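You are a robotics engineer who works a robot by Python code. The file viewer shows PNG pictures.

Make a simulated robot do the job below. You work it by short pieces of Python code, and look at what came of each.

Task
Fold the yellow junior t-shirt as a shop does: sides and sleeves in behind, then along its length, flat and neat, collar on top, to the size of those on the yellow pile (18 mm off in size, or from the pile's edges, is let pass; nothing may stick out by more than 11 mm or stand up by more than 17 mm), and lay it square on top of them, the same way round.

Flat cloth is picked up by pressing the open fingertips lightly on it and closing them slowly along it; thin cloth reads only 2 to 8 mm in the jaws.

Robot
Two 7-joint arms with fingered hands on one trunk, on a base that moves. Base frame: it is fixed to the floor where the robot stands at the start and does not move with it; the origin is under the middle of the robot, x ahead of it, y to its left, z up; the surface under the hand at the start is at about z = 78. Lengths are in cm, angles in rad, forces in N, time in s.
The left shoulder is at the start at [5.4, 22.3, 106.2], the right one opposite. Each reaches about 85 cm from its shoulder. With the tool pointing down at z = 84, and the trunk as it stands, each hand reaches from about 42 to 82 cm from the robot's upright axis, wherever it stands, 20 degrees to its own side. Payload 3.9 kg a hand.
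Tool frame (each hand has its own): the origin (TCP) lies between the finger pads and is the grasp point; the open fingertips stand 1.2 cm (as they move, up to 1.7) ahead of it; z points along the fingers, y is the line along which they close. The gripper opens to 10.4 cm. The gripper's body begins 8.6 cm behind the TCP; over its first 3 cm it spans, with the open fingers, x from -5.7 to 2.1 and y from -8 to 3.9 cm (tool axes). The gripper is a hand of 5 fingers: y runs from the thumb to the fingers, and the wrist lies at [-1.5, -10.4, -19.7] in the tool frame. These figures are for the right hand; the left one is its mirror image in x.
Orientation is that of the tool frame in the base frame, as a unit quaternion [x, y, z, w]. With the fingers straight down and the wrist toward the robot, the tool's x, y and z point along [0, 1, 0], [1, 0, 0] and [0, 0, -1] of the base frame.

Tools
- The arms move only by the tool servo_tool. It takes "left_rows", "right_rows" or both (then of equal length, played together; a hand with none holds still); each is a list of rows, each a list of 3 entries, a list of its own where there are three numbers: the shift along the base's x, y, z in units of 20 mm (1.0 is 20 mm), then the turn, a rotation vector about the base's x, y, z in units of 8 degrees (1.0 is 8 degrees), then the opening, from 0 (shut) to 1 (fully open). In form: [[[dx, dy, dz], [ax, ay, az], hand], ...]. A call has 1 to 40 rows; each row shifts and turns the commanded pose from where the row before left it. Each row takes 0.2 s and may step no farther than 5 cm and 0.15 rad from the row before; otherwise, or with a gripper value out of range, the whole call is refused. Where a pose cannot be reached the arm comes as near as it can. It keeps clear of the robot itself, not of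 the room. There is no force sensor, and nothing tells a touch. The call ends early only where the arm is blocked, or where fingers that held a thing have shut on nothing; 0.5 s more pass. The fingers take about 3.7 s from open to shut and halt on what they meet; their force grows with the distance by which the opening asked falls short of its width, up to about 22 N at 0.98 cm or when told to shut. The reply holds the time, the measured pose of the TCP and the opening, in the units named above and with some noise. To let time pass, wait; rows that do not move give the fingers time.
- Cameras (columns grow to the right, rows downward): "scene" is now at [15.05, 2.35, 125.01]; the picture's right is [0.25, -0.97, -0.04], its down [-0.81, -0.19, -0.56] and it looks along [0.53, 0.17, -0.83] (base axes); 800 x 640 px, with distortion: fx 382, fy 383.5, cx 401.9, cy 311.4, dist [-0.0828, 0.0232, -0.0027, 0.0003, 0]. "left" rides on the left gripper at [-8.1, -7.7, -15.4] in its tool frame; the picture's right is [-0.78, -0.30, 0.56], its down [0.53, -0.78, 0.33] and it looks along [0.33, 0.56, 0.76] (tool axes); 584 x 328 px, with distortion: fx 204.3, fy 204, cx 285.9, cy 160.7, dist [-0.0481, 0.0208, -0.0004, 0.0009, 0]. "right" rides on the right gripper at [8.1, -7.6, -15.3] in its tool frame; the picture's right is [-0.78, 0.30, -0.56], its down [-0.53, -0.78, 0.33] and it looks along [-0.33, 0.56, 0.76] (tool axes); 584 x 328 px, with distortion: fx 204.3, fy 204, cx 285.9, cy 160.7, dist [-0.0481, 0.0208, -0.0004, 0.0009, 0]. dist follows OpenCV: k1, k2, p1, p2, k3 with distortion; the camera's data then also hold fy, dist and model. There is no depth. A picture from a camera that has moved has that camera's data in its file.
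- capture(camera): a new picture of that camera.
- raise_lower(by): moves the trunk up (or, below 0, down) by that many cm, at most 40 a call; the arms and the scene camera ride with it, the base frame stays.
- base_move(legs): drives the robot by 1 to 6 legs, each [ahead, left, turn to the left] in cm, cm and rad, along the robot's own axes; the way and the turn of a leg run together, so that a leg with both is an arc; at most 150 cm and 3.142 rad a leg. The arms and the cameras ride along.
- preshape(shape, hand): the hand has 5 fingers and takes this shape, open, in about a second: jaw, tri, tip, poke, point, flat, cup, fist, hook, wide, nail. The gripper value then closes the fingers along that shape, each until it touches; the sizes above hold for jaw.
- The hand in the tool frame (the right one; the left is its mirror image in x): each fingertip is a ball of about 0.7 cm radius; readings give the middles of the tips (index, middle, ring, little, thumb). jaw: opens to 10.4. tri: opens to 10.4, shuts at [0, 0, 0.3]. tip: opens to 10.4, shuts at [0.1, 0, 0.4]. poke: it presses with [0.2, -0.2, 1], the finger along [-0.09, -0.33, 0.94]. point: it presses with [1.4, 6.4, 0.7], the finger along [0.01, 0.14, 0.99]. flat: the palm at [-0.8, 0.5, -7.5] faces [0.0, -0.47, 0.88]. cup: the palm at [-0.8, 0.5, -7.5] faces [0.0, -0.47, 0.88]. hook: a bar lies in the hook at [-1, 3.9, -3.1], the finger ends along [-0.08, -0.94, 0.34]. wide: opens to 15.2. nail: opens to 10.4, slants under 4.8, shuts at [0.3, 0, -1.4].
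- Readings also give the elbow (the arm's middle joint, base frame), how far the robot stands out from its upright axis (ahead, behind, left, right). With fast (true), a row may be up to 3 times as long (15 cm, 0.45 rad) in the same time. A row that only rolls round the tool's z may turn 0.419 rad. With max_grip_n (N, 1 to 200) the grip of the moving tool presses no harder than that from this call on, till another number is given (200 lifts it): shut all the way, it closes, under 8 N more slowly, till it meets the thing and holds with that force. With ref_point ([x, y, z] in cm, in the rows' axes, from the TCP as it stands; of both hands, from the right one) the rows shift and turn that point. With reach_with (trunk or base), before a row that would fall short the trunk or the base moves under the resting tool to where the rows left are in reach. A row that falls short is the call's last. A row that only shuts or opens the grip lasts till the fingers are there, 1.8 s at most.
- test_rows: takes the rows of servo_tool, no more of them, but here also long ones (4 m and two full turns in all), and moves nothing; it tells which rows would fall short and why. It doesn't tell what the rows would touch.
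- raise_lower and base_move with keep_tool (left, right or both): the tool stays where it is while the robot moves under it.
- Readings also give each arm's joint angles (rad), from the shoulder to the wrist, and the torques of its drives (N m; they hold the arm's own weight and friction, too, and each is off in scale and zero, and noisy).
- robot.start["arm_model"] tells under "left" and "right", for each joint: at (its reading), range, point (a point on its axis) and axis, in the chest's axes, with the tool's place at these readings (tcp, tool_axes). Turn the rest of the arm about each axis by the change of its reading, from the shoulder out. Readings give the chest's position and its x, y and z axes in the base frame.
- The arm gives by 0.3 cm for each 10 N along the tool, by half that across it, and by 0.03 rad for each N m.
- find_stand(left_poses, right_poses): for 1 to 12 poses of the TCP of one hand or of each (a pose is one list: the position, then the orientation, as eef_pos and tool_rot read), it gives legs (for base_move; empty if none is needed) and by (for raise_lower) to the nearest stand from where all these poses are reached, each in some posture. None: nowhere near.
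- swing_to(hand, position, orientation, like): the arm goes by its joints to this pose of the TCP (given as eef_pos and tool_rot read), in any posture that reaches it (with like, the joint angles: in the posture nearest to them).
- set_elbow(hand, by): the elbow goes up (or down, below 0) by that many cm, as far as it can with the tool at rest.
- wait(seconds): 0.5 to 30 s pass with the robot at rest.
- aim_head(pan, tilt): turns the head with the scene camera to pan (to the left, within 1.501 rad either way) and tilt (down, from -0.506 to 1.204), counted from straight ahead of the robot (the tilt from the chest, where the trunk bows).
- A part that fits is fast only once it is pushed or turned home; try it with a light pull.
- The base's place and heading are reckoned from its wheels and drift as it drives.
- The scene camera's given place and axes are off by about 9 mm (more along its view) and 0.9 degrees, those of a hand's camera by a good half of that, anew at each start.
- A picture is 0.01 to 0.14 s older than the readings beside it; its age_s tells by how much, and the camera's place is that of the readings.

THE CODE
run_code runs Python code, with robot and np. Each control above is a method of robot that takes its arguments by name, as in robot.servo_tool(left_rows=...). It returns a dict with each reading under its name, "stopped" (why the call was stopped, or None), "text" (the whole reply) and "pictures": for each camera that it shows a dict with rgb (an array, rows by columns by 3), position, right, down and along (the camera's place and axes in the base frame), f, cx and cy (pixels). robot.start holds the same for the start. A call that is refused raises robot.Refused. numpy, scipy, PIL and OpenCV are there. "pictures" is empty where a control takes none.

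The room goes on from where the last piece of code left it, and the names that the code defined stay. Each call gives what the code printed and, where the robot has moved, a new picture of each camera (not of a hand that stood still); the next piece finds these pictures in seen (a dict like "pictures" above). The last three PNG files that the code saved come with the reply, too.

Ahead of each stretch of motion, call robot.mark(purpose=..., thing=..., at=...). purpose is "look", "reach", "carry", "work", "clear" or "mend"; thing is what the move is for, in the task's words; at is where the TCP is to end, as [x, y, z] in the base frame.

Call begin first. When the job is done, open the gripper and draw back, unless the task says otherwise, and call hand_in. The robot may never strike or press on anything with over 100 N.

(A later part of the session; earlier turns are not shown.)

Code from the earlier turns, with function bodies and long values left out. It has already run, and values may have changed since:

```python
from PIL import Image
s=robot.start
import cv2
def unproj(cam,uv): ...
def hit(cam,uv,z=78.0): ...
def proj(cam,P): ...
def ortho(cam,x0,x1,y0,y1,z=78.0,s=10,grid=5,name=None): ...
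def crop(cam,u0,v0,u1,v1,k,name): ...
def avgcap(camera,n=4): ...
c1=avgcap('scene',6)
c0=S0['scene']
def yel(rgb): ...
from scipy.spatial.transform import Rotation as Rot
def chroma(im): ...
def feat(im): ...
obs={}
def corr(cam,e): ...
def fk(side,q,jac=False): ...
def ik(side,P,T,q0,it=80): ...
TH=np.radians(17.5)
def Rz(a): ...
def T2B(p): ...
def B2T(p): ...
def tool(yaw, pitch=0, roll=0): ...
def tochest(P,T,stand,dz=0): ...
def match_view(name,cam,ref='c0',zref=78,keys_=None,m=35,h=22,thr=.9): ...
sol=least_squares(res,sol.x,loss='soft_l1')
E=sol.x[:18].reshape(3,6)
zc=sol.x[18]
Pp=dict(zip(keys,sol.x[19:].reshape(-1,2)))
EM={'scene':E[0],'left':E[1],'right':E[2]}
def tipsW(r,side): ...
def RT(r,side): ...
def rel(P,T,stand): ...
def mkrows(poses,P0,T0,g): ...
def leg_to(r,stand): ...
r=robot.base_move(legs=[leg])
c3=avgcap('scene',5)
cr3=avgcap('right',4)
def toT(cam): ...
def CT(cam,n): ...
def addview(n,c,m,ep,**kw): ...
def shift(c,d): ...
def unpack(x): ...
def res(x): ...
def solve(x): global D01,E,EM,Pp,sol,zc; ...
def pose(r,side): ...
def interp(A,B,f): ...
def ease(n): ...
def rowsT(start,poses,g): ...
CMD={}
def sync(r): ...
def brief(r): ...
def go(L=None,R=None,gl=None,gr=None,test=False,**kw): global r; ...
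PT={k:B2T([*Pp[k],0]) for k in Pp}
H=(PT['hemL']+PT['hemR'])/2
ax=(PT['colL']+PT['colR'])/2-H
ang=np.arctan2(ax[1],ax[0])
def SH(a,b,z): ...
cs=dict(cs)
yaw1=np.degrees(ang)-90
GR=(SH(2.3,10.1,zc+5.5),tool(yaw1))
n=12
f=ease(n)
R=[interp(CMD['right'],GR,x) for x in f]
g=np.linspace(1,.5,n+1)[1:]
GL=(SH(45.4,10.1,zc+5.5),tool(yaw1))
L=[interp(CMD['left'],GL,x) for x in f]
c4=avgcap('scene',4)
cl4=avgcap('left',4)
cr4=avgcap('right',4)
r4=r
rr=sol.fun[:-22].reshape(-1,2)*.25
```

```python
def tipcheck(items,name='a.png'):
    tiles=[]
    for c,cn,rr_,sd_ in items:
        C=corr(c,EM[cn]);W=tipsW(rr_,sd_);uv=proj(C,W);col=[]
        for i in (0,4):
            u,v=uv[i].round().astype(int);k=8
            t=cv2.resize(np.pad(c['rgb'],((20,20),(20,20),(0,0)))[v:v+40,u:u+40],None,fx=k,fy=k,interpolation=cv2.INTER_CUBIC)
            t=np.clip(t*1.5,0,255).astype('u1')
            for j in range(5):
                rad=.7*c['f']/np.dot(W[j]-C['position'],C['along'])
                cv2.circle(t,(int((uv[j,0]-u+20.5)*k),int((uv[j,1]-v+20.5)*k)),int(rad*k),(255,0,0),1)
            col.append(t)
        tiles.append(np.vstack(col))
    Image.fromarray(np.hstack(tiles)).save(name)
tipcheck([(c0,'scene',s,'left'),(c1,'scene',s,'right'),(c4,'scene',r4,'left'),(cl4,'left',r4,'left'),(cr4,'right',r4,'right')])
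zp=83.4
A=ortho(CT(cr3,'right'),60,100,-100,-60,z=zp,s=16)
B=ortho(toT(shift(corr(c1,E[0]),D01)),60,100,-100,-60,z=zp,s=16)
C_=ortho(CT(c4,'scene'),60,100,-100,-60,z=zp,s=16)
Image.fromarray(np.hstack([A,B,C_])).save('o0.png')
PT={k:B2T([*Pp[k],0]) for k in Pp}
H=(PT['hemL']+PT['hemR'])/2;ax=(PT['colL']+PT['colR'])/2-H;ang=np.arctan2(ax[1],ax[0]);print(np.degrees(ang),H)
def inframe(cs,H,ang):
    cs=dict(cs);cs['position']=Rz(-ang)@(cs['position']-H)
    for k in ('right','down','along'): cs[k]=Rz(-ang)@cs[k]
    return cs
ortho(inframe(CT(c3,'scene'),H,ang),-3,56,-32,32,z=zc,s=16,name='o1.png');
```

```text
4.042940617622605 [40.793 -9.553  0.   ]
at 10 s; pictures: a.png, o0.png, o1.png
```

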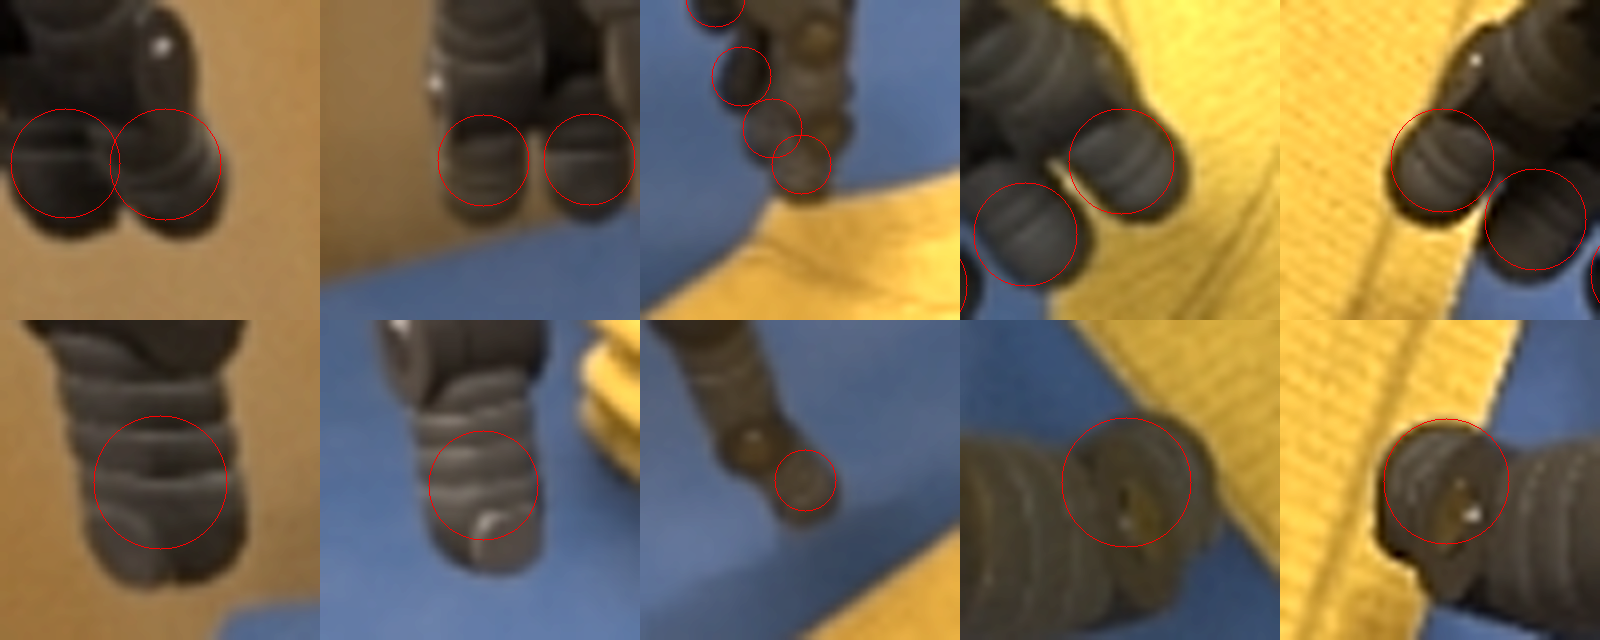

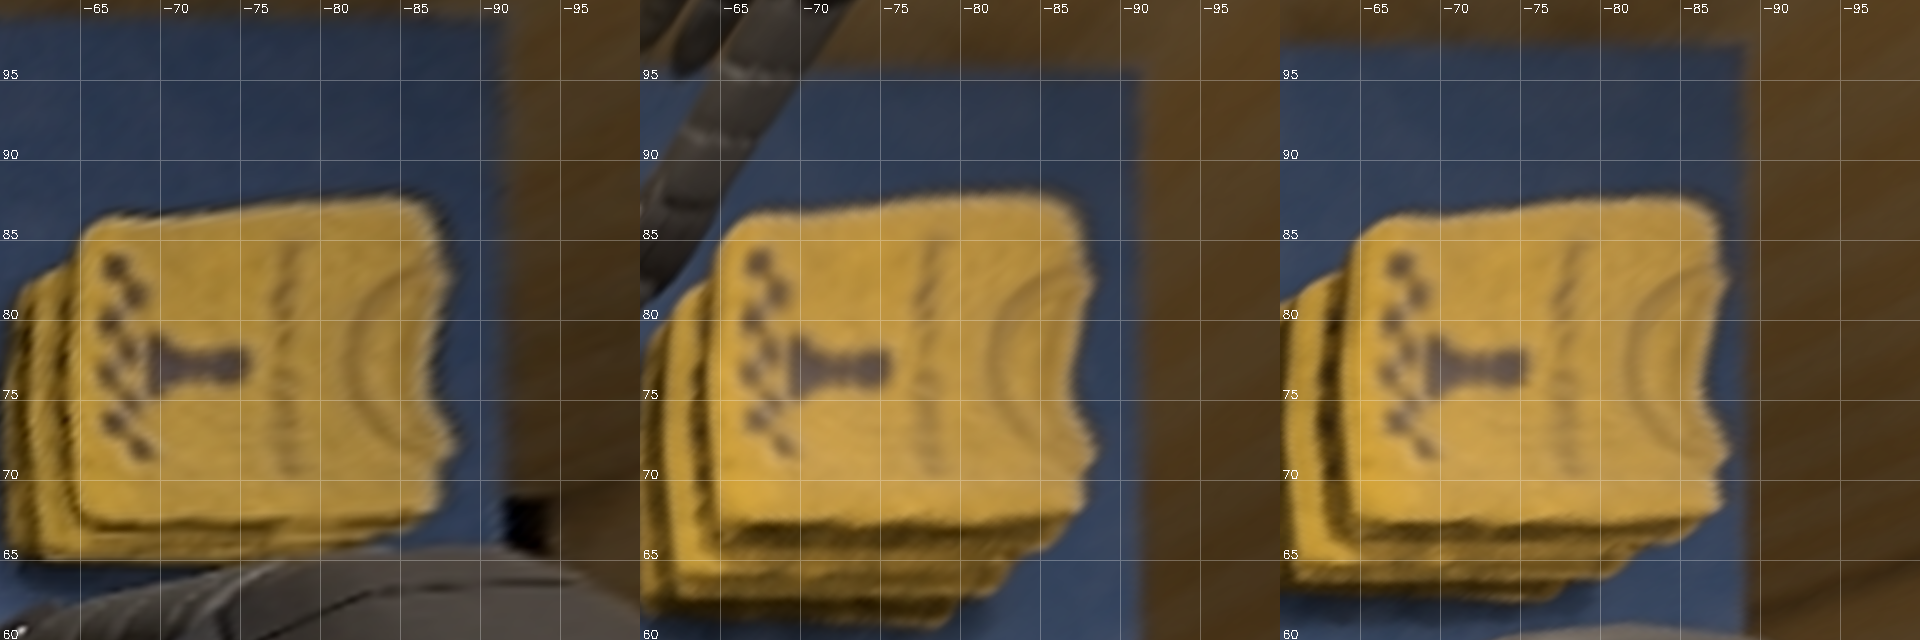

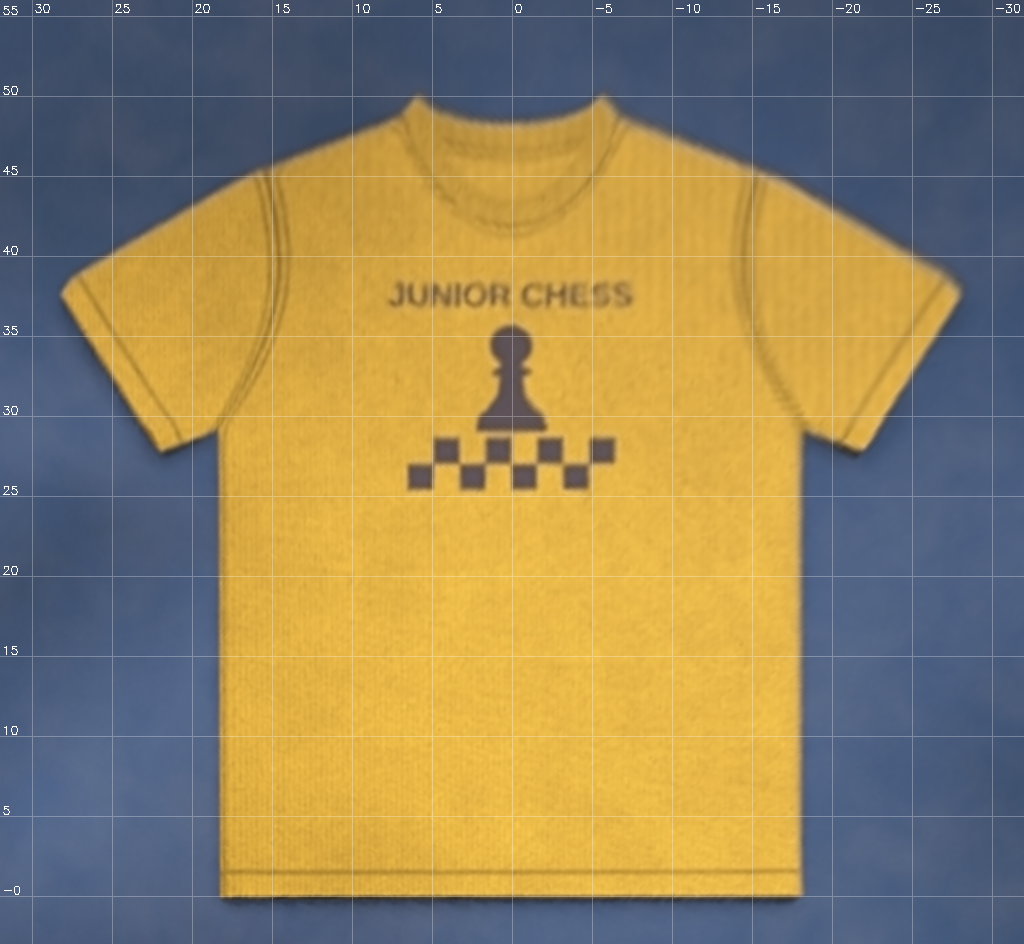

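```python
yaw1=np.degrees(ang)-90
def path(A,B,n): return [interp(A,B,x) for x in ease(n)]
GL=(SH(44.6,10.0,79.6)+[.15,0,0],tool(yaw1));GR=(SH(2.2,10.0,79.6)+[.1,0,0],tool(yaw1))
robot.mark(purpose="reach",thing="yellow junior t-shirt",at=T2B(GL[0]).tolist())
go(path(CMD['left'],GL,4),path(CMD['right'],GR,4),.5,.5)
def tq(n=6):
    out=[]
    for i in range(n):
        x=robot.capture(camera='left')
        out.append([x['left_joint torques'],x['right_joint torques'],x['left_eef_pos']+[0]*4,x['right_eef_pos']+[0]*4] if 'left_joint torques' in x else None)
    return None if out[0] is None else np.mean(out,0)
t0=tq();print(t0)
```

```text
t 11.3 stopped None chest [9.42, 21.06, 106.78]
left [84.54  3.53 79.76] err [-0.18 -0.04  0.16] [-0.4 -0.1  0. ] w 5.3 q [1.431, 0.913, -1.269, 1.119, 1.792, -1.031, -0.724] 
   tips [[-0.61, 3.4, 0.36], [1.13, 3.35, 0.42], [2.7, 3.31, -0.1], [4.3, 3.57, -1.27], [-0.01, -3.42, 0.3]] tq [15.56, 3.86, 7.41, 3.31, 0.38, 0.64, 0.06]
right [42.24  0.52 79.71] err [-0.14 -0.06  0.11] [-0.  0.  0.] w 5.15 q [1.709, -0.157, -1.78, 1.929, -1.831, 2.005, -0.283] 
   tips [[0.55, 3.37, 0.49], [-1.05, 3.36, 0.4], [-2.66, 3.31, 0.01], [-4.24, 3.47, -1.14], [0.04, -3.39, 0.34]] tq [17.38, -0.23, 8.23, 0.09, -0.2, 0.59, 0.1]
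None
at 11 s; pictures: scene, right, left
```

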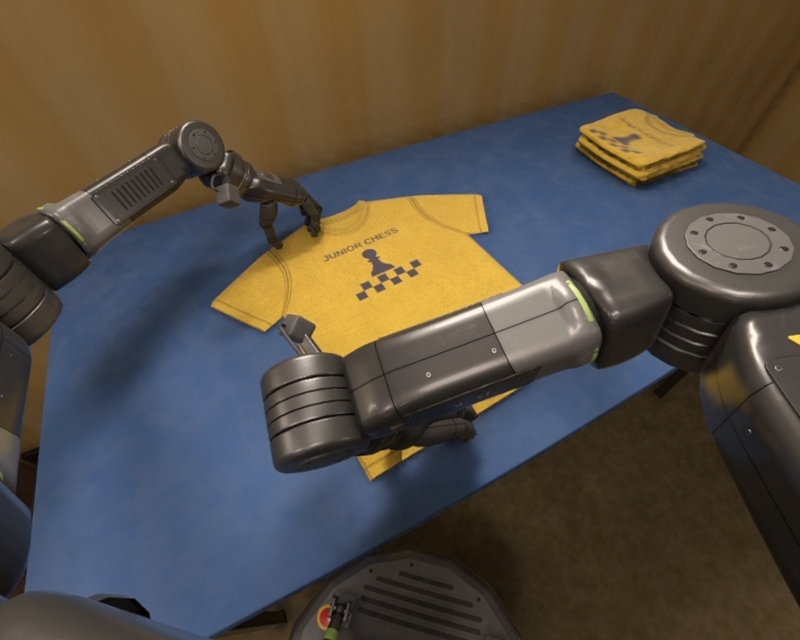

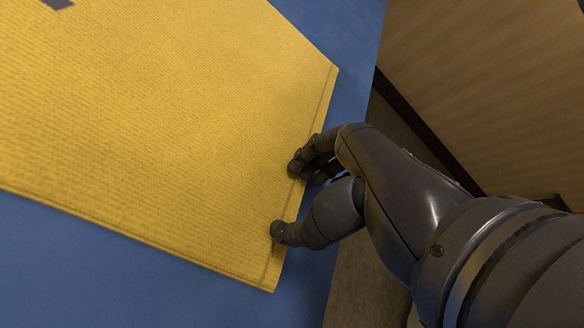

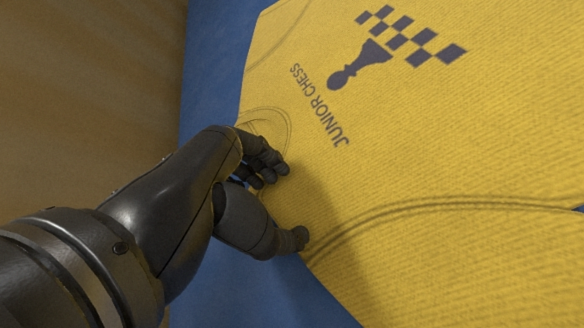

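```python
def dz(side,d): return (CMD[side][0]+np.array(d if np.ndim(d) else [0,0,d]),CMD[side][1])
go(path(CMD['left'],dz('left',-.6),2),path(CMD['right'],dz('right',-.55),2),.5,.5);
```

```text
t 12.1 stopped None chest [9.34, 21.06, 106.8]
left [84.49  3.49 79.32] err [-0.24 -0.08  0.32] [-0.4 -0.2  0. ] w 5.26 q [1.419, 0.911, -1.267, 1.115, 1.792, -1.021, -0.73] 
   tips [[-0.53, 3.33, 0.39], [1.13, 3.35, 0.42], [2.7, 3.31, -0.1], [4.3, 3.57, -1.27], [-0.01, -3.42, 0.3]] tq [13.35, 2.92, 6.19, 3.07, 0.21, 0.28, 0.0]
right [42.25  0.5  79.34] err [-0.14 -0.08  0.29] [-0.2  0.  -0.1] w 5.18 q [1.703, -0.159, -1.791, 1.923, -1.84, 2.0, -0.283] 
   tips [[0.55, 3.37, 0.49], [-1.05, 3.36, 0.4], [-2.66, 3.31, 0.01], [-4.24, 3.47, -1.14], [0.04, -3.39, 0.34]] tq [15.47, -1.4, 6.58, -0.68, -0.08, 0.14, 0.05]
at 12 s; pictures: scene, right, left
```

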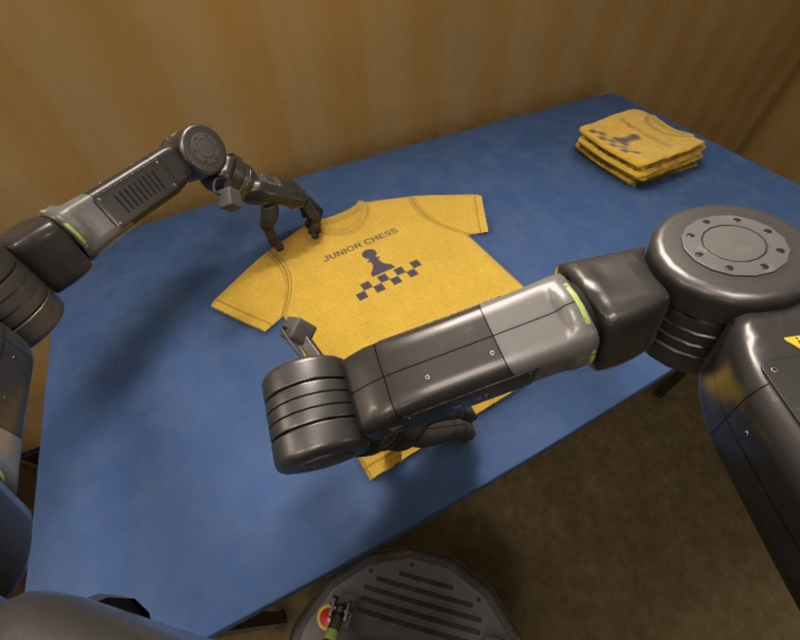

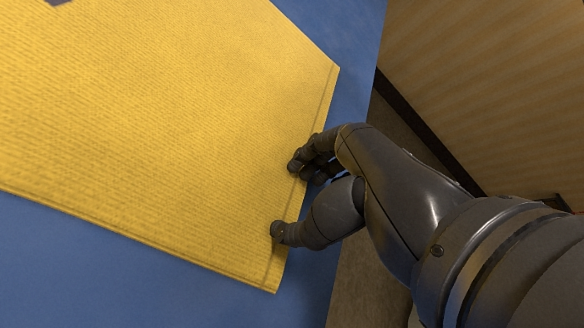

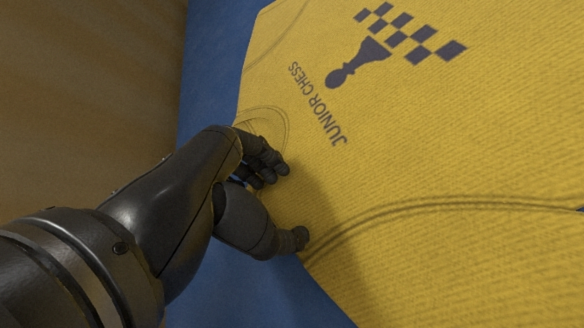

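```python
robot.mark(purpose="work",thing="yellow junior t-shirt",at=T2B(CMD['left'][0]).tolist())
g=list(np.arange(.46,.13,-.04))+[0,0]
go([CMD['left']]*len(g),[CMD['right']]*len(g),g,g)
a=avgcap('left',3);b=avgcap('right',3)
Image.fromarray(np.hstack([cv2.resize(a['rgb'][100:300,200:400],None,fx=4,fy=4,interpolation=cv2.INTER_CUBIC),cv2.resize(b['rgb'][100:300,184:384],None,fx=4,fy=4,interpolation=cv2.INTER_CUBIC)])).save('a.png')
```

```text
t 15.1 stopped None chest [9.35, 21.07, 106.79]
left [84.5   3.53 79.28] err [-0.22 -0.03  0.28] [-0.4 -0.1  0. ] w 1.19 q [1.419, 0.911, -1.265, 1.114, 1.792, -1.023, -0.731] 
   tips [[-0.62, 1.42, 0.39], [1.07, 1.31, 0.4], [2.65, 1.02, -0.03], [4.26, 1.08, -1.2], [-0.2, -0.16, -0.04]] tq [13.88, 3.22, 6.29, 3.07, 0.13, 0.49, 0.06]
right [42.16  0.52 79.28] err [-0.23 -0.06  0.23] [-0.2  0.   0. ] w 1.06 q [1.703, -0.159, -1.791, 1.927, -1.84, 2.0, -0.279] 
   tips [[0.72, 1.24, 0.37], [-1.14, 1.14, 0.34], [-2.79, 0.77, 0.04], [-4.26, 0.98, -1.15], [0.23, -0.45, -0.01]] tq [16.02, -0.95, 7.43, 0.12, -0.03, 0.11, 0.11]
at 16 s; pictures: scene, right, left, a.png
```

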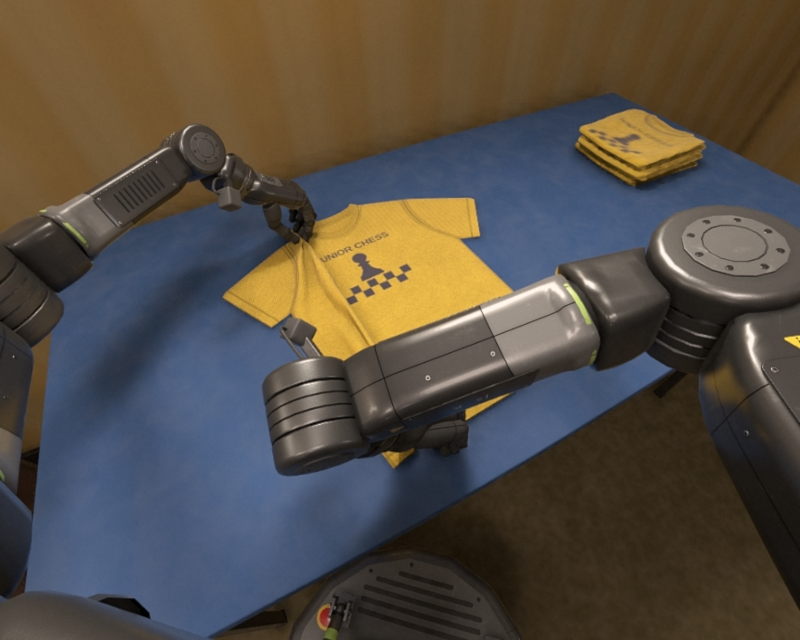

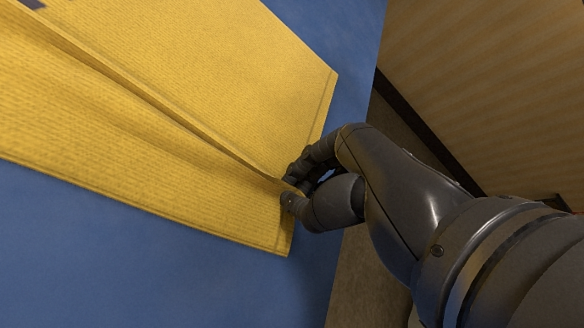

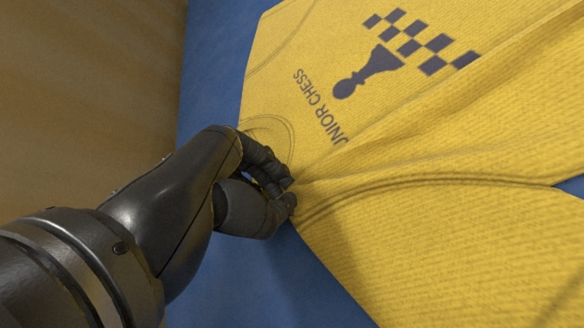

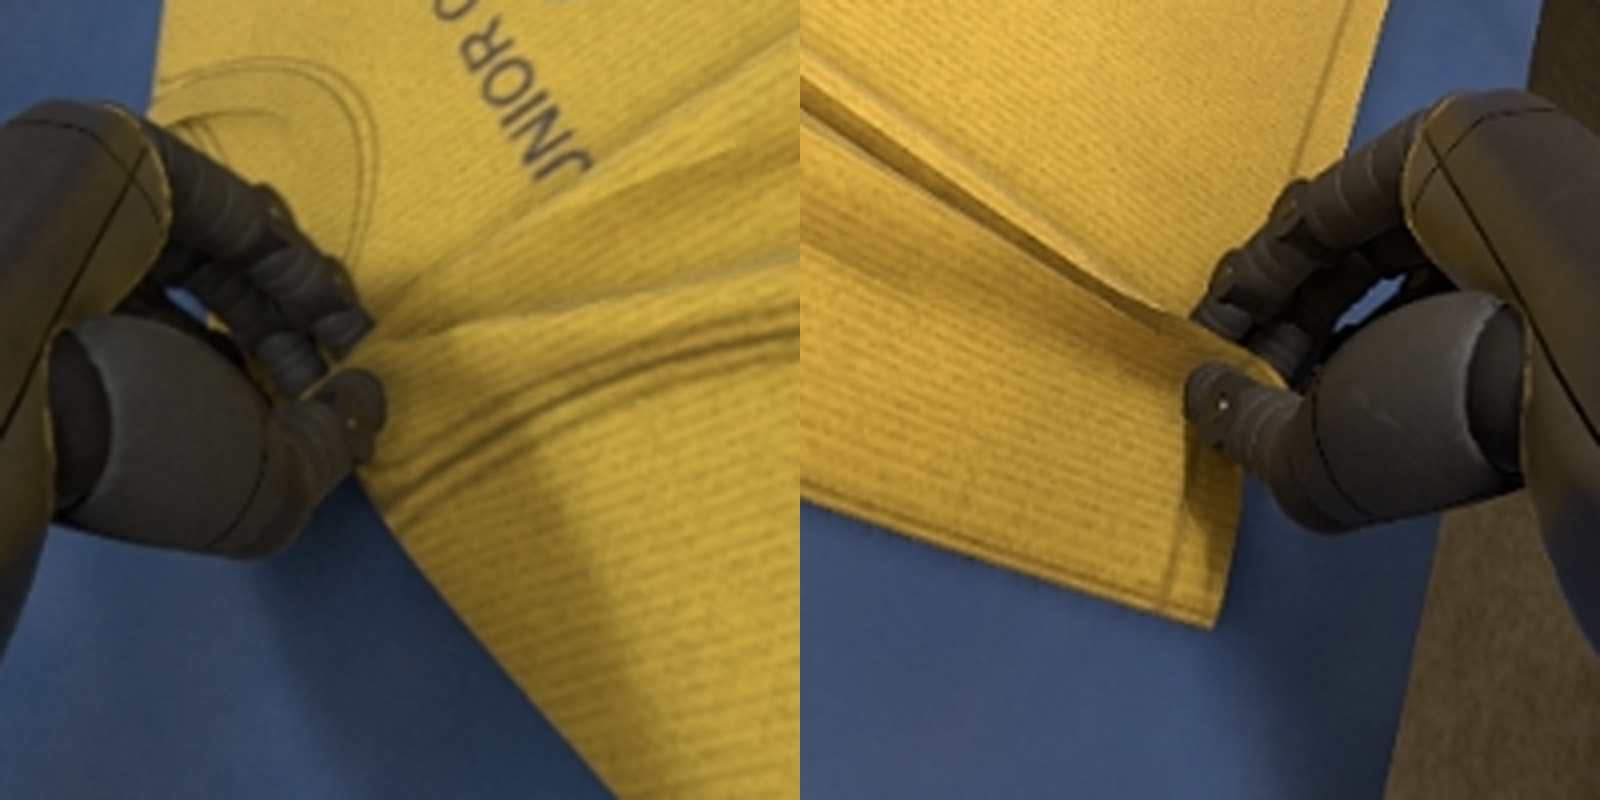

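```python
def standT(r):
    x,y,h=r['robot x, y, heading'];p=B2T([x,y,0]);return np.array([p[0],p[1],np.degrees(h-TH)])
def relpose(ps,stand,r):
    st=standT(r);R=Rz(np.radians(st[2]-stand[2]))
    return [(R@(P-[stand[0],stand[1],0])+[st[0],st[1],0],R@T) for P,T in ps]
st=standT(r);print(st)
def pair(c,yaw,d,pitch=0):
    e=Rz(np.radians(yaw))@[0,1,0];c=np.array(c,float)
    return (c+e*d/2,tool(yaw,pitch)),(c-e*d/2,tool(yaw,pitch))
d1=np.linalg.norm(CMD['left'][0]-CMD['right'][0]);cen=(CMD['left'][0]+CMD['right'][0])/2;print(d1,cen)
cen2=np.array([st[0],st[1],119])+Rz(np.radians(st[2]))@[40,0,0]
def liftpose(t):
    zz=cen[2]+(119-cen[2])*t
    k=np.clip((t-.1)/.9,0,1);k=k*k*(3-2*k)
    c=cen+(cen2-cen)*k;c[2]=zz
    return pair(c,yaw1+(st[2]-yaw1)*k,d1+.3*min(1,t*5))
ts=np.linspace(0,1,21)[1:]
PP=[liftpose(t) for t in ts]
lay=[pair([u,-22,z],0,d1) for u,z in ((55,114),(70,97),(87,79.5),(90,81))]
L=[p[0] for p in PP]+relpose([p[0] for p in lay],(11,-22,0),r);R=[p[1] for p in PP]+relpose([p[1] for p in lay],(11,-22,0),r)
go(L,R,0,0,test=True);
```

```text
[ 13.896  18.068 -41.049]
42.44990516739484 [63.555  2.072 79.025]
every row is in reach
left fingertips at the last pose, as now bent (base frame): [[89.4, 8.0, 80.8], [90.0, 9.7, 80.9], [90.4, 11.3, 81.2], [91.2, 12.7, 82.4], [88.2, 9.1, 81.2]]
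right fingertips at the last pose, as now bent (base frame): [[72.9, -29.5, 80.7], [72.1, -31.1, 80.8], [71.0, -32.4, 81.1], [70.6, -33.9, 82.3], [71.3, -29.3, 81.1]]
at 16 s; pictures: scene
```

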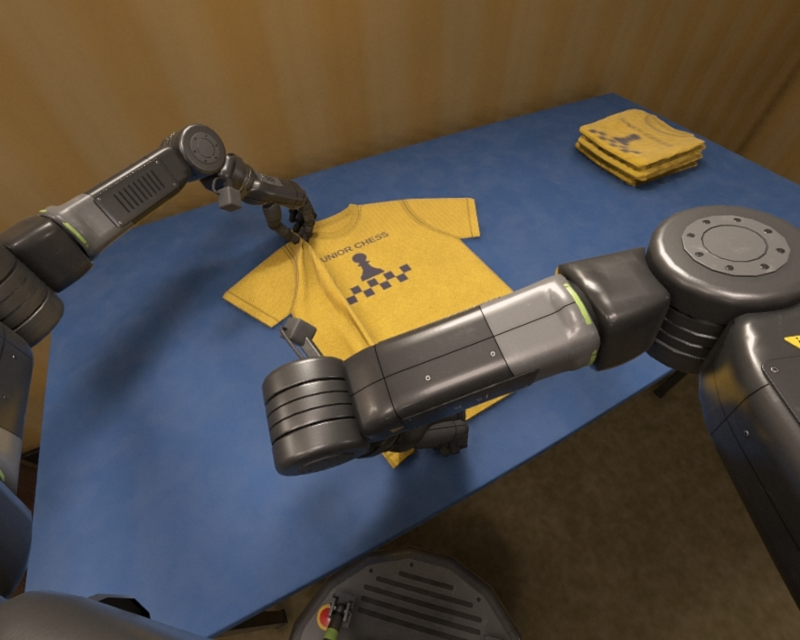

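```python
robot.mark(purpose="work",thing="yellow junior t-shirt",at=T2B(liftpose(1)[0][0]).tolist())
PP=[liftpose(t) for t in .35*ease(9)]
go([p[0] for p in PP],[p[1] for p in PP],0,0);
```

```text
t 18.0 stopped None chest [9.35, 21.04, 106.85]
left [80.56  4.73 93.21] err [-0.18 -0.03  0.19] [-0.2  0.  -0.4] w 0.68 q [1.658, 1.049, -1.258, 1.436, 1.674, -1.194, -0.279] 
   tips [[-0.5, 1.37, 0.46], [1.16, 1.25, 0.45], [2.76, 0.62, 0.02], [4.31, 0.88, -1.24], [-0.11, -0.05, 0.05]] tq [13.38, 0.87, 7.67, 2.23, 0.1, 0.98, 0.04]
right [38.89 -4.55 93.14] err [-0.12 -0.05  0.12] [-0.1 -0.1  0. ] w 0.46 q [2.25, 0.082, -1.705, 2.168, -1.482, 1.785, -0.503] 
   tips [[0.33, 1.22, 0.42], [-1.19, 0.85, 0.35], [-2.66, 0.43, 0.03], [-4.2, 0.57, -1.18], [0.11, -0.37, 0.11]] tq [15.05, 0.76, 6.25, -3.99, -0.37, 0.5, 0.13]
at 18 s; pictures: scene, right, left
```

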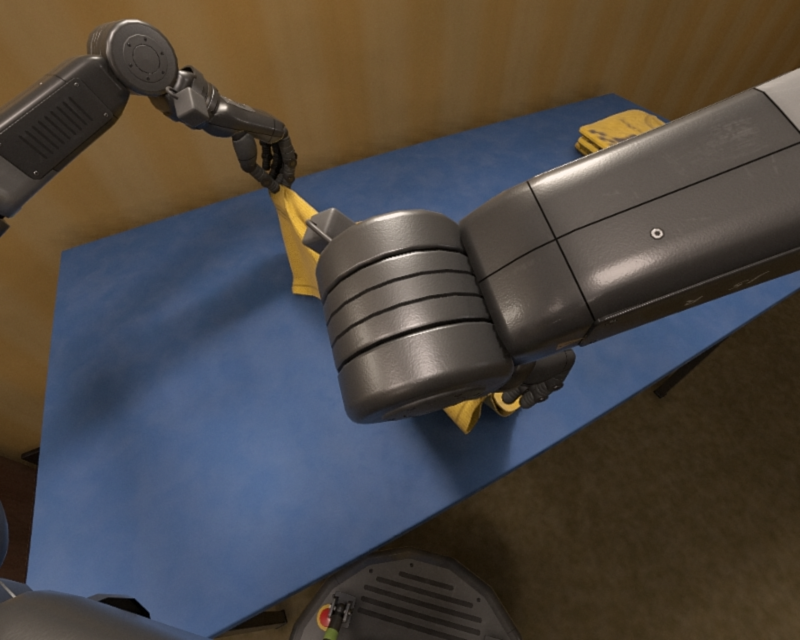

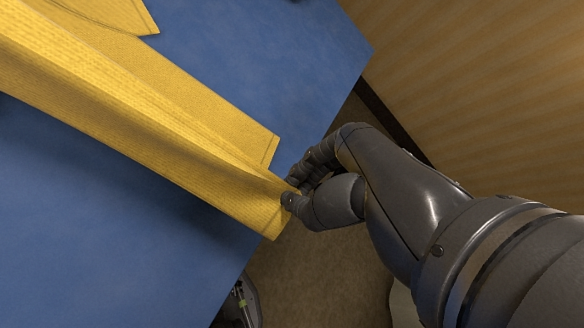

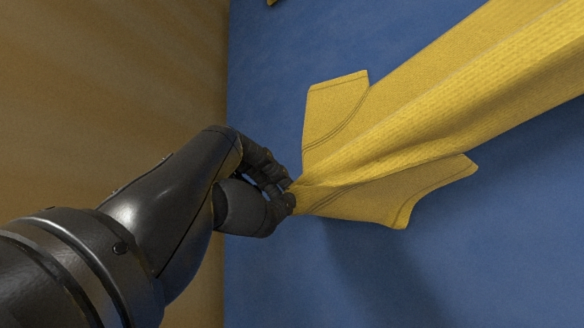

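```python
PP=[liftpose(t) for t in .35+.65*ease(15)]
go([p[0] for p in PP],[p[1] for p in PP],0,0);
```

```text
t 22.7 stopped None chest [9.23, 20.87, 106.71]
left [ 57.85   7.88 119.11] err [-0.25 -0.04  0.11] [ 0.   0.  -0.3] w 0.67 q [2.494, 0.885, -1.351, 1.876, 1.747, -1.843, 1.021] 
   tips [[-0.5, 1.37, 0.46], [1.16, 1.25, 0.45], [2.76, 0.62, 0.02], [4.31, 0.88, -1.24], [-0.11, -0.05, 0.05]] tq [8.62, -3.78, 5.18, -1.0, -0.73, 0.46, 0.05]
right [ 29.83 -24.42 119.09] err [-0.2  -0.1   0.09] [ 0.1 -0.1 -0.1] w 0.42 q [2.552, 0.904, -1.428, 1.874, -1.374, 1.806, -2.136] 
   tips [[0.6, 1.27, 0.38], [-1.07, 0.64, 0.24], [-2.66, 0.43, 0.03], [-4.2, 0.57, -1.18], [0.44, -0.39, 0.15]] tq [11.69, -4.05, 6.26, -5.29, -0.77, -0.28, 0.07]
at 23 s; pictures: scene, right, left
```

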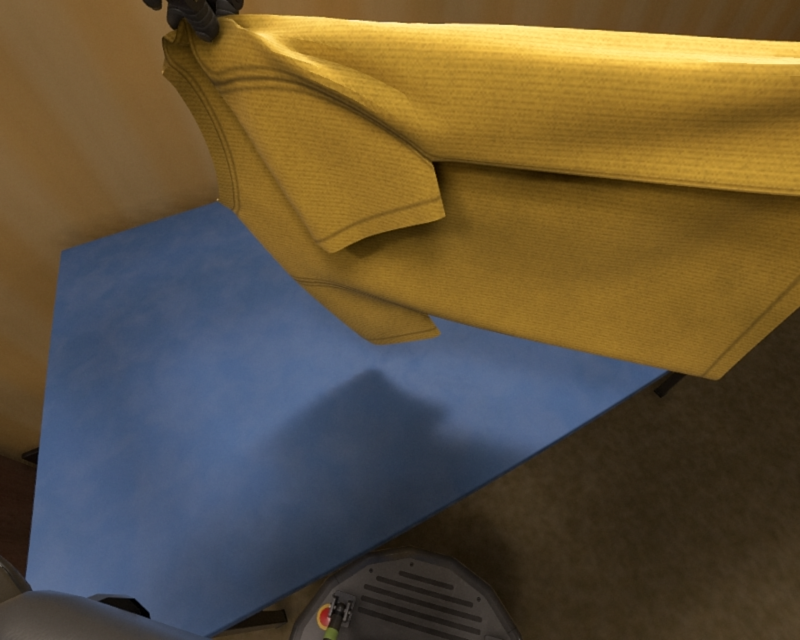

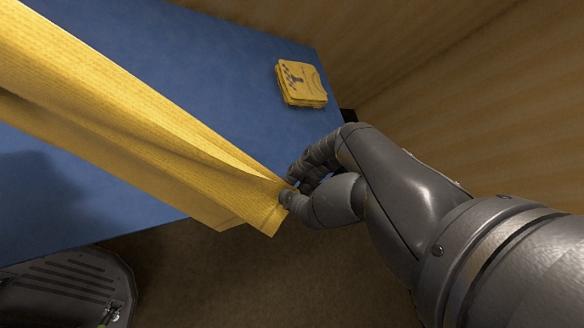

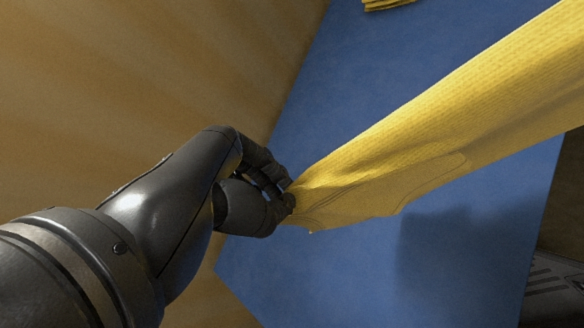

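```python
leg=leg_to(r,(10.5,-22,0));print(leg)
robot.mark(purpose="carry",thing="yellow junior t-shirt",at=T2B([50.5,-0.7,119]).tolist())
r=robot.base_move(legs=[leg]);print(r['stopped'],standT(r))
r=robot.aim_head(pan=0,tilt=0.72)
sync(r);brief(r)
c5=avgcap('scene',3);cl5=avgcap('left',3);cr5=avgcap('right',3)
```

```text
[11.103198643653869, -39.55547561680238, 0.7164326190990076]
None [ 10.427 -22.465   1.35 ]
t 27.2 stopped None chest [18.44, -18.0, 106.71]
left [ 50.12  -0.84 119.14] err [0. 0. 0.] [0. 0. 0.] w 0.67 q [2.494, 0.883, -1.351, 1.873, 1.745, -1.843, 1.019] 
   tips [[-0.5, 1.37, 0.46], [1.16, 1.25, 0.45], [2.76, 0.62, 0.02], [4.31, 0.88, -1.24], [0.02, -0.03, -0.01]] tq [8.94, -3.68, 5.08, -1.29, -0.72, 0.44, 0.06]
right [ 51.02 -43.58 119.09] err [0. 0. 0.] [0. 0. 0.] w 0.4 q [2.552, 0.904, -1.428, 1.874, -1.374, 1.806, -2.136] 
   tips [[0.56, 1.19, 0.53], [-1.04, 0.63, 0.19], [-2.66, 0.43, 0.03], [-4.2, 0.57, -1.18], [0.46, -0.33, 0.11]] tq [12.33, -4.85, 6.27, -5.6, -0.78, -0.32, 0.04]
at 27 s; pictures: scene, right, left
```

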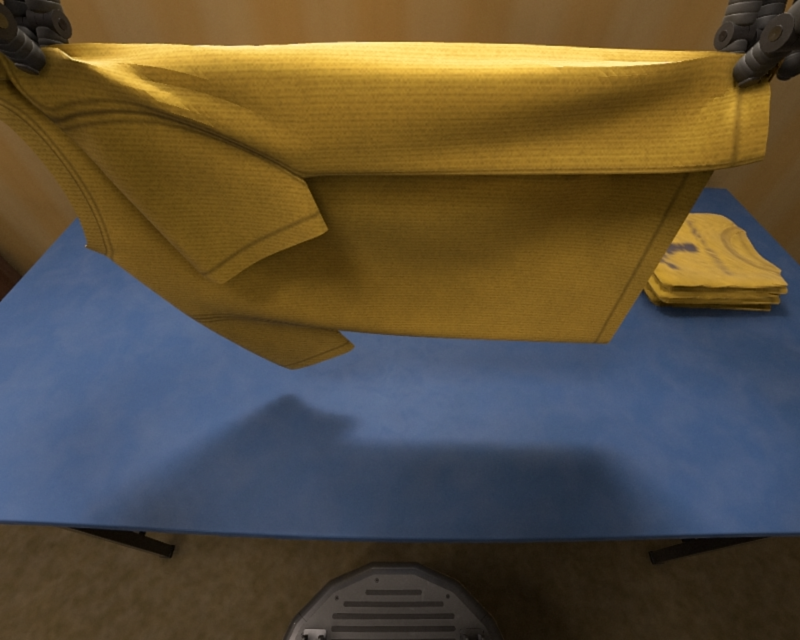

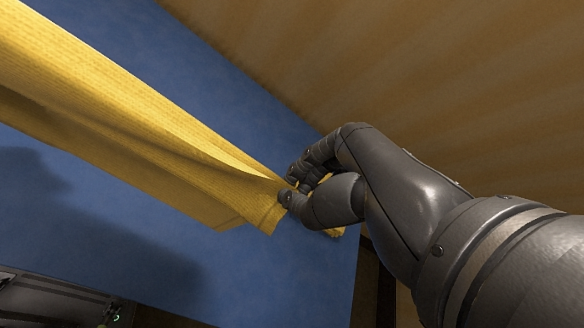

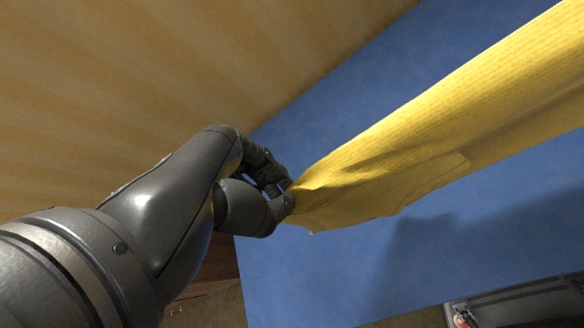

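```python
ortho(CT(c5,'scene'),25,115,-110,50,z=78.0,s=7,name='o0.png')
ortho(CT(c5,'scene'),60,100,-100,-60,z=83.4,s=16,name='o1.png')
# hanging sheet seen on the vertical plane through the hands
def onplane(cam,uv,P0,nrm):
    d=unproj(cam,uv);o=cam['position'];return o+d*(((P0-o)@nrm)/(d@nrm))[:,None]
nrm=Rz(np.radians(1.35))@[1,0,0]
print(onplane(CT(c5,'scene'),[(293,369),(354,347),(610,343),(222,284),(327,230),(307,177),(765,161),(500,174),(400,42),(770,53),(85,247)],CMD['left'][0],nrm))
def tri(items):
    A=np.zeros((3,3));b=np.zeros(3)
    for c,uv in items:
        d=unproj(c,[uv])[0];d/=np.linalg.norm(d);M=np.eye(3)-np.outer(d,d);A+=M;b+=M@c['position']
    P=np.linalg.solve(A,b);return P,[np.round(proj(c,P)[0]-uv,1) for c,uv in items]
S,Lc,Rc=CT(c5,'scene'),CT(cl5,'left'),CT(cr5,'right')
print('sleeve tip',tri([(S,(222,284)),(Lc,(399,215))]),'\nhem flap',tri([(S,(765,161)),(Rc,(271,236))]),'\nhem body',tri([(S,(610,343)),(Rc,(220,231))]))
```

```text
[[ 50.323  -9.584  84.757]
 [ 50.512 -17.59   89.622]
 [ 51.207 -47.098  90.357]
 [ 50.237  -5.937  99.791]
 [ 50.493 -16.776 106.075]
 [ 50.473 -15.959 110.813]
 [ 51.254 -49.063 112.839]
 [ 50.799 -29.79  111.179]
 [ 50.629 -22.562 119.26 ]
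 [ 51.14  -44.25  119.386]
 [ 49.982   4.891 104.375]]
sleeve tip (array([ 47.123,  -8.154, 103.085]), [array([ 0.3, -0.2]), array([-0.1,  0.2])]) 
hem flap (array([ 47.581, -45.273, 114.664]), [array([-0.5, -0.1]), array([0.1, 0.2])]) 
hem body (array([ 49.561, -45.348,  92.746]), [array([-1.3, -0.6]), array([0.3, 0.7])])
at 27 s; pictures: o0.png, o1.png
```

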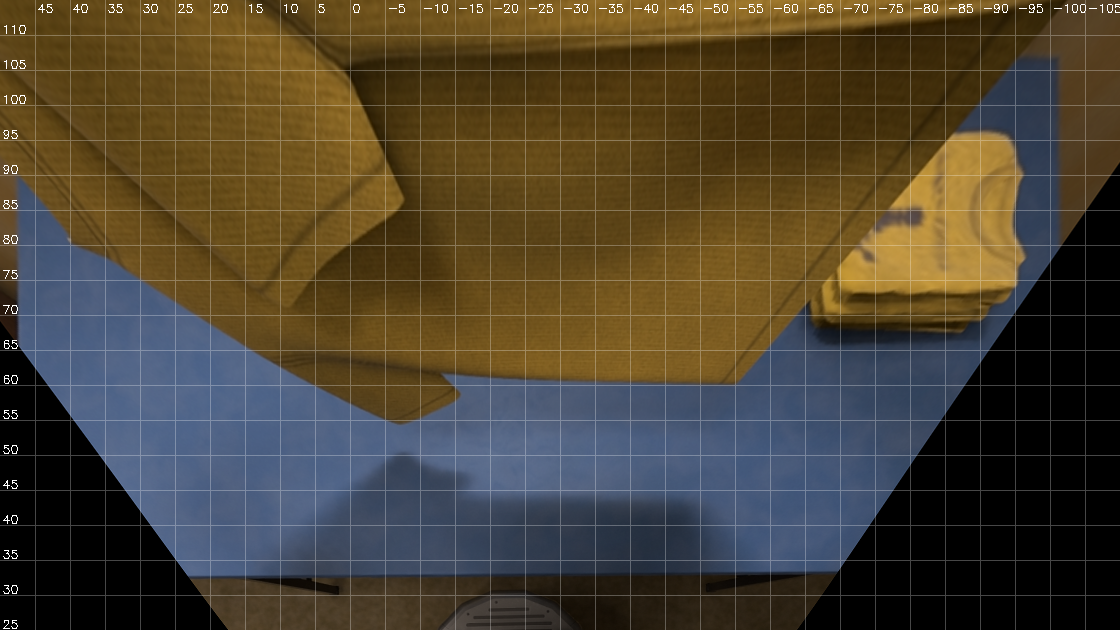

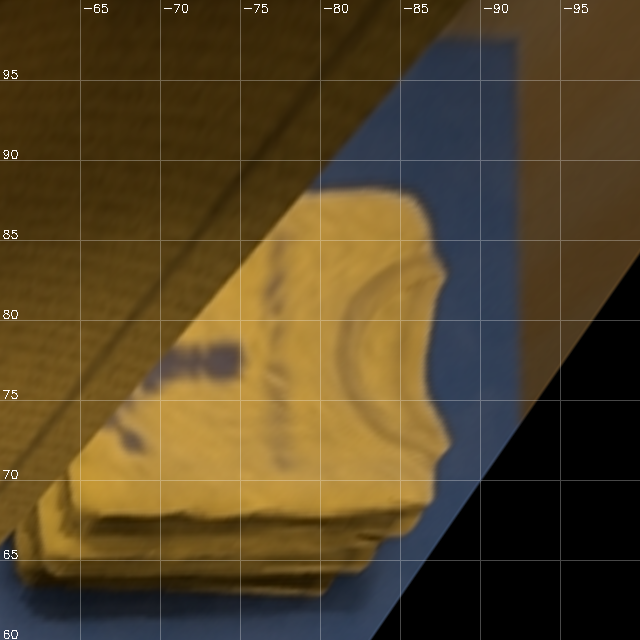

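```python
from scipy.interpolate import CubicSpline,PchipInterpolator
def spline(W,n,e=True):
    W=np.array(W,float);sdist=np.r_[0,np.cumsum(np.linalg.norm(np.diff(W[:,:3],axis=0),axis=1)+1e-6)]
    return PchipInterpolator(sdist,W)(sdist[-1]*(ease(n) if e else np.arange(1,n+1)/n))
CMD['left']=(CMD['left'][0]+[.2,0,-.1],CMD['left'][1]);CMD['right']=(CMD['right'][0]+[.2,0,-.1],CMD['right'][1])
cen=(CMD['left'][0]+CMD['right'][0])/2;d1=np.linalg.norm(CMD['left'][0]-CMD['right'][0]);print(cen,d1)
W=[[*cen,1.3,0],[46,cen[1],117.5,1,0],[44.5,cen[1],115.5,.8,0],[50,cen[1],112,.8,0],[60,cen[1],103.5,.8,0],[75,cen[1],89,.8,-6],[81.5,cen[1],82,.8,-10],[84.4,cen[1],79.9,.8,-10]]
X=spline(W,34)
PP=[pair(x[:3],x[3],d1,x[4]) for x in X]
L=[p[0] for p in PP];R=[p[1] for p in PP]
go(L+[(L[-1][0]+[2,0,3],L[-1][1])],R+[(R[-1][0]+[2,0,3],R[-1][1])],0,0,test=True);
```

```text
[ 50.767 -22.209 119.015] 42.74817773893994
left hand would fall short: row 35 (row 35: the arm is stretched; short by 0.4 cm and 0.0 rad; the last pose is in reach with the trunk moved by -15.0 cm; with reach_with the robot looks for a place from which the rows are in reach)
left fingertips at the last pose, as now bent (base frame): [[83.5, 24.9, 82.4], [82.8, 26.5, 82.4], [81.9, 27.8, 82.9], [81.8, 29.4, 84.0], [82.0, 25.0, 83.0]]
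right fingertips at the last pose, as now bent (base frame): [[96.4, -14.6, 82.3], [96.4, -16.4, 82.7], [96.7, -17.9, 82.9], [97.6, -19.2, 84.1], [95.1, -15.1, 82.9]]
at 27 s; pictures: scene
```

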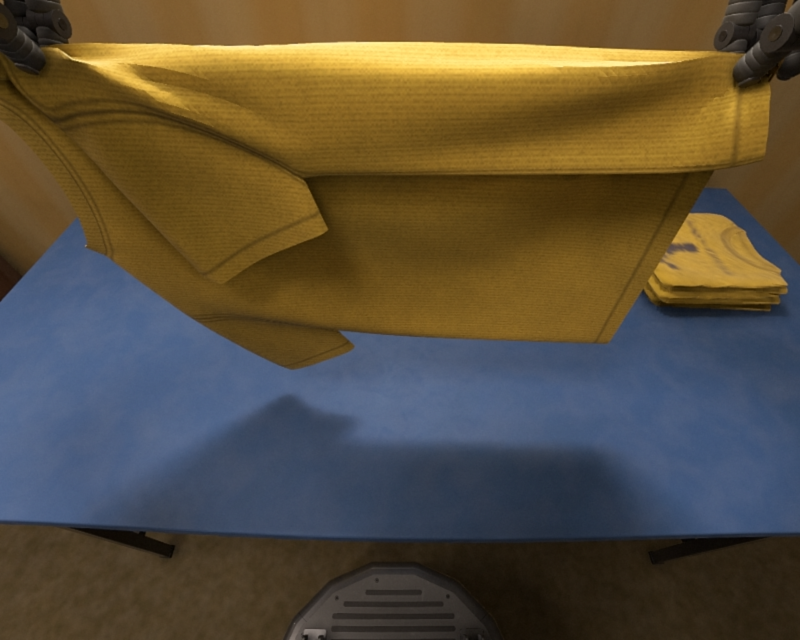

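```python
W=[[*cen,1.3,0],[46,cen[1],117.5,1,0],[44.5,cen[1],115.5,.8,0],[50,cen[1],112,.8,0],[60,cen[1],103.5,.8,0],[75,cen[1],89,.8,-3],[81.5,cen[1],82,.8,-6],[84.4,cen[1],79.9,.8,-6]]
X=spline(W,36)
PP=[pair(x[:3],x[3],d1,x[4]) for x in X]
L=[p[0] for p in PP];R=[p[1] for p in PP]
robot.mark(purpose="work",thing="yellow junior t-shirt",at=T2B(L[-1][0]).tolist())
go(L,R,0,0)
c6=avgcap('scene',3)
ortho(CT(c6,'scene'),40,100,-60,20,z=78.3,s=15,name='o0.png');
```

```text
t 35.4 stopped None chest [18.7, -17.92, 106.73]
left [83.94 -0.8  80.04] err [-0.17  0.04  0.14] [-0.  -0.1 -0.2] w 0.66 q [1.656, 0.365, -1.623, 0.771, 1.337, -0.976, 0.483] 
   tips [[-0.5, 1.37, 0.46], [1.16, 1.25, 0.45], [2.76, 0.62, 0.02], [4.31, 0.88, -1.24], [-0.03, -0.18, 0.03]] tq [19.87, 1.23, 5.24, 2.0, -0.42, 0.62, 0.1]
right [ 84.51 -43.49  80.  ] err [-0.18  0.09  0.1 ] [ 0.2 -0.   0.1] w 0.39 q [1.686, 0.405, -1.702, 0.799, -1.74, 0.946, -2.649] 
   tips [[0.56, 1.19, 0.53], [-1.04, 0.63, 0.19], [-2.66, 0.43, 0.03], [-4.2, 0.57, -1.18], [0.46, -0.33, 0.11]] tq [27.58, -0.14, 6.53, -1.48, -0.35, -0.5, 0.13]
at 35 s; pictures: scene, right, left, o0.png
```

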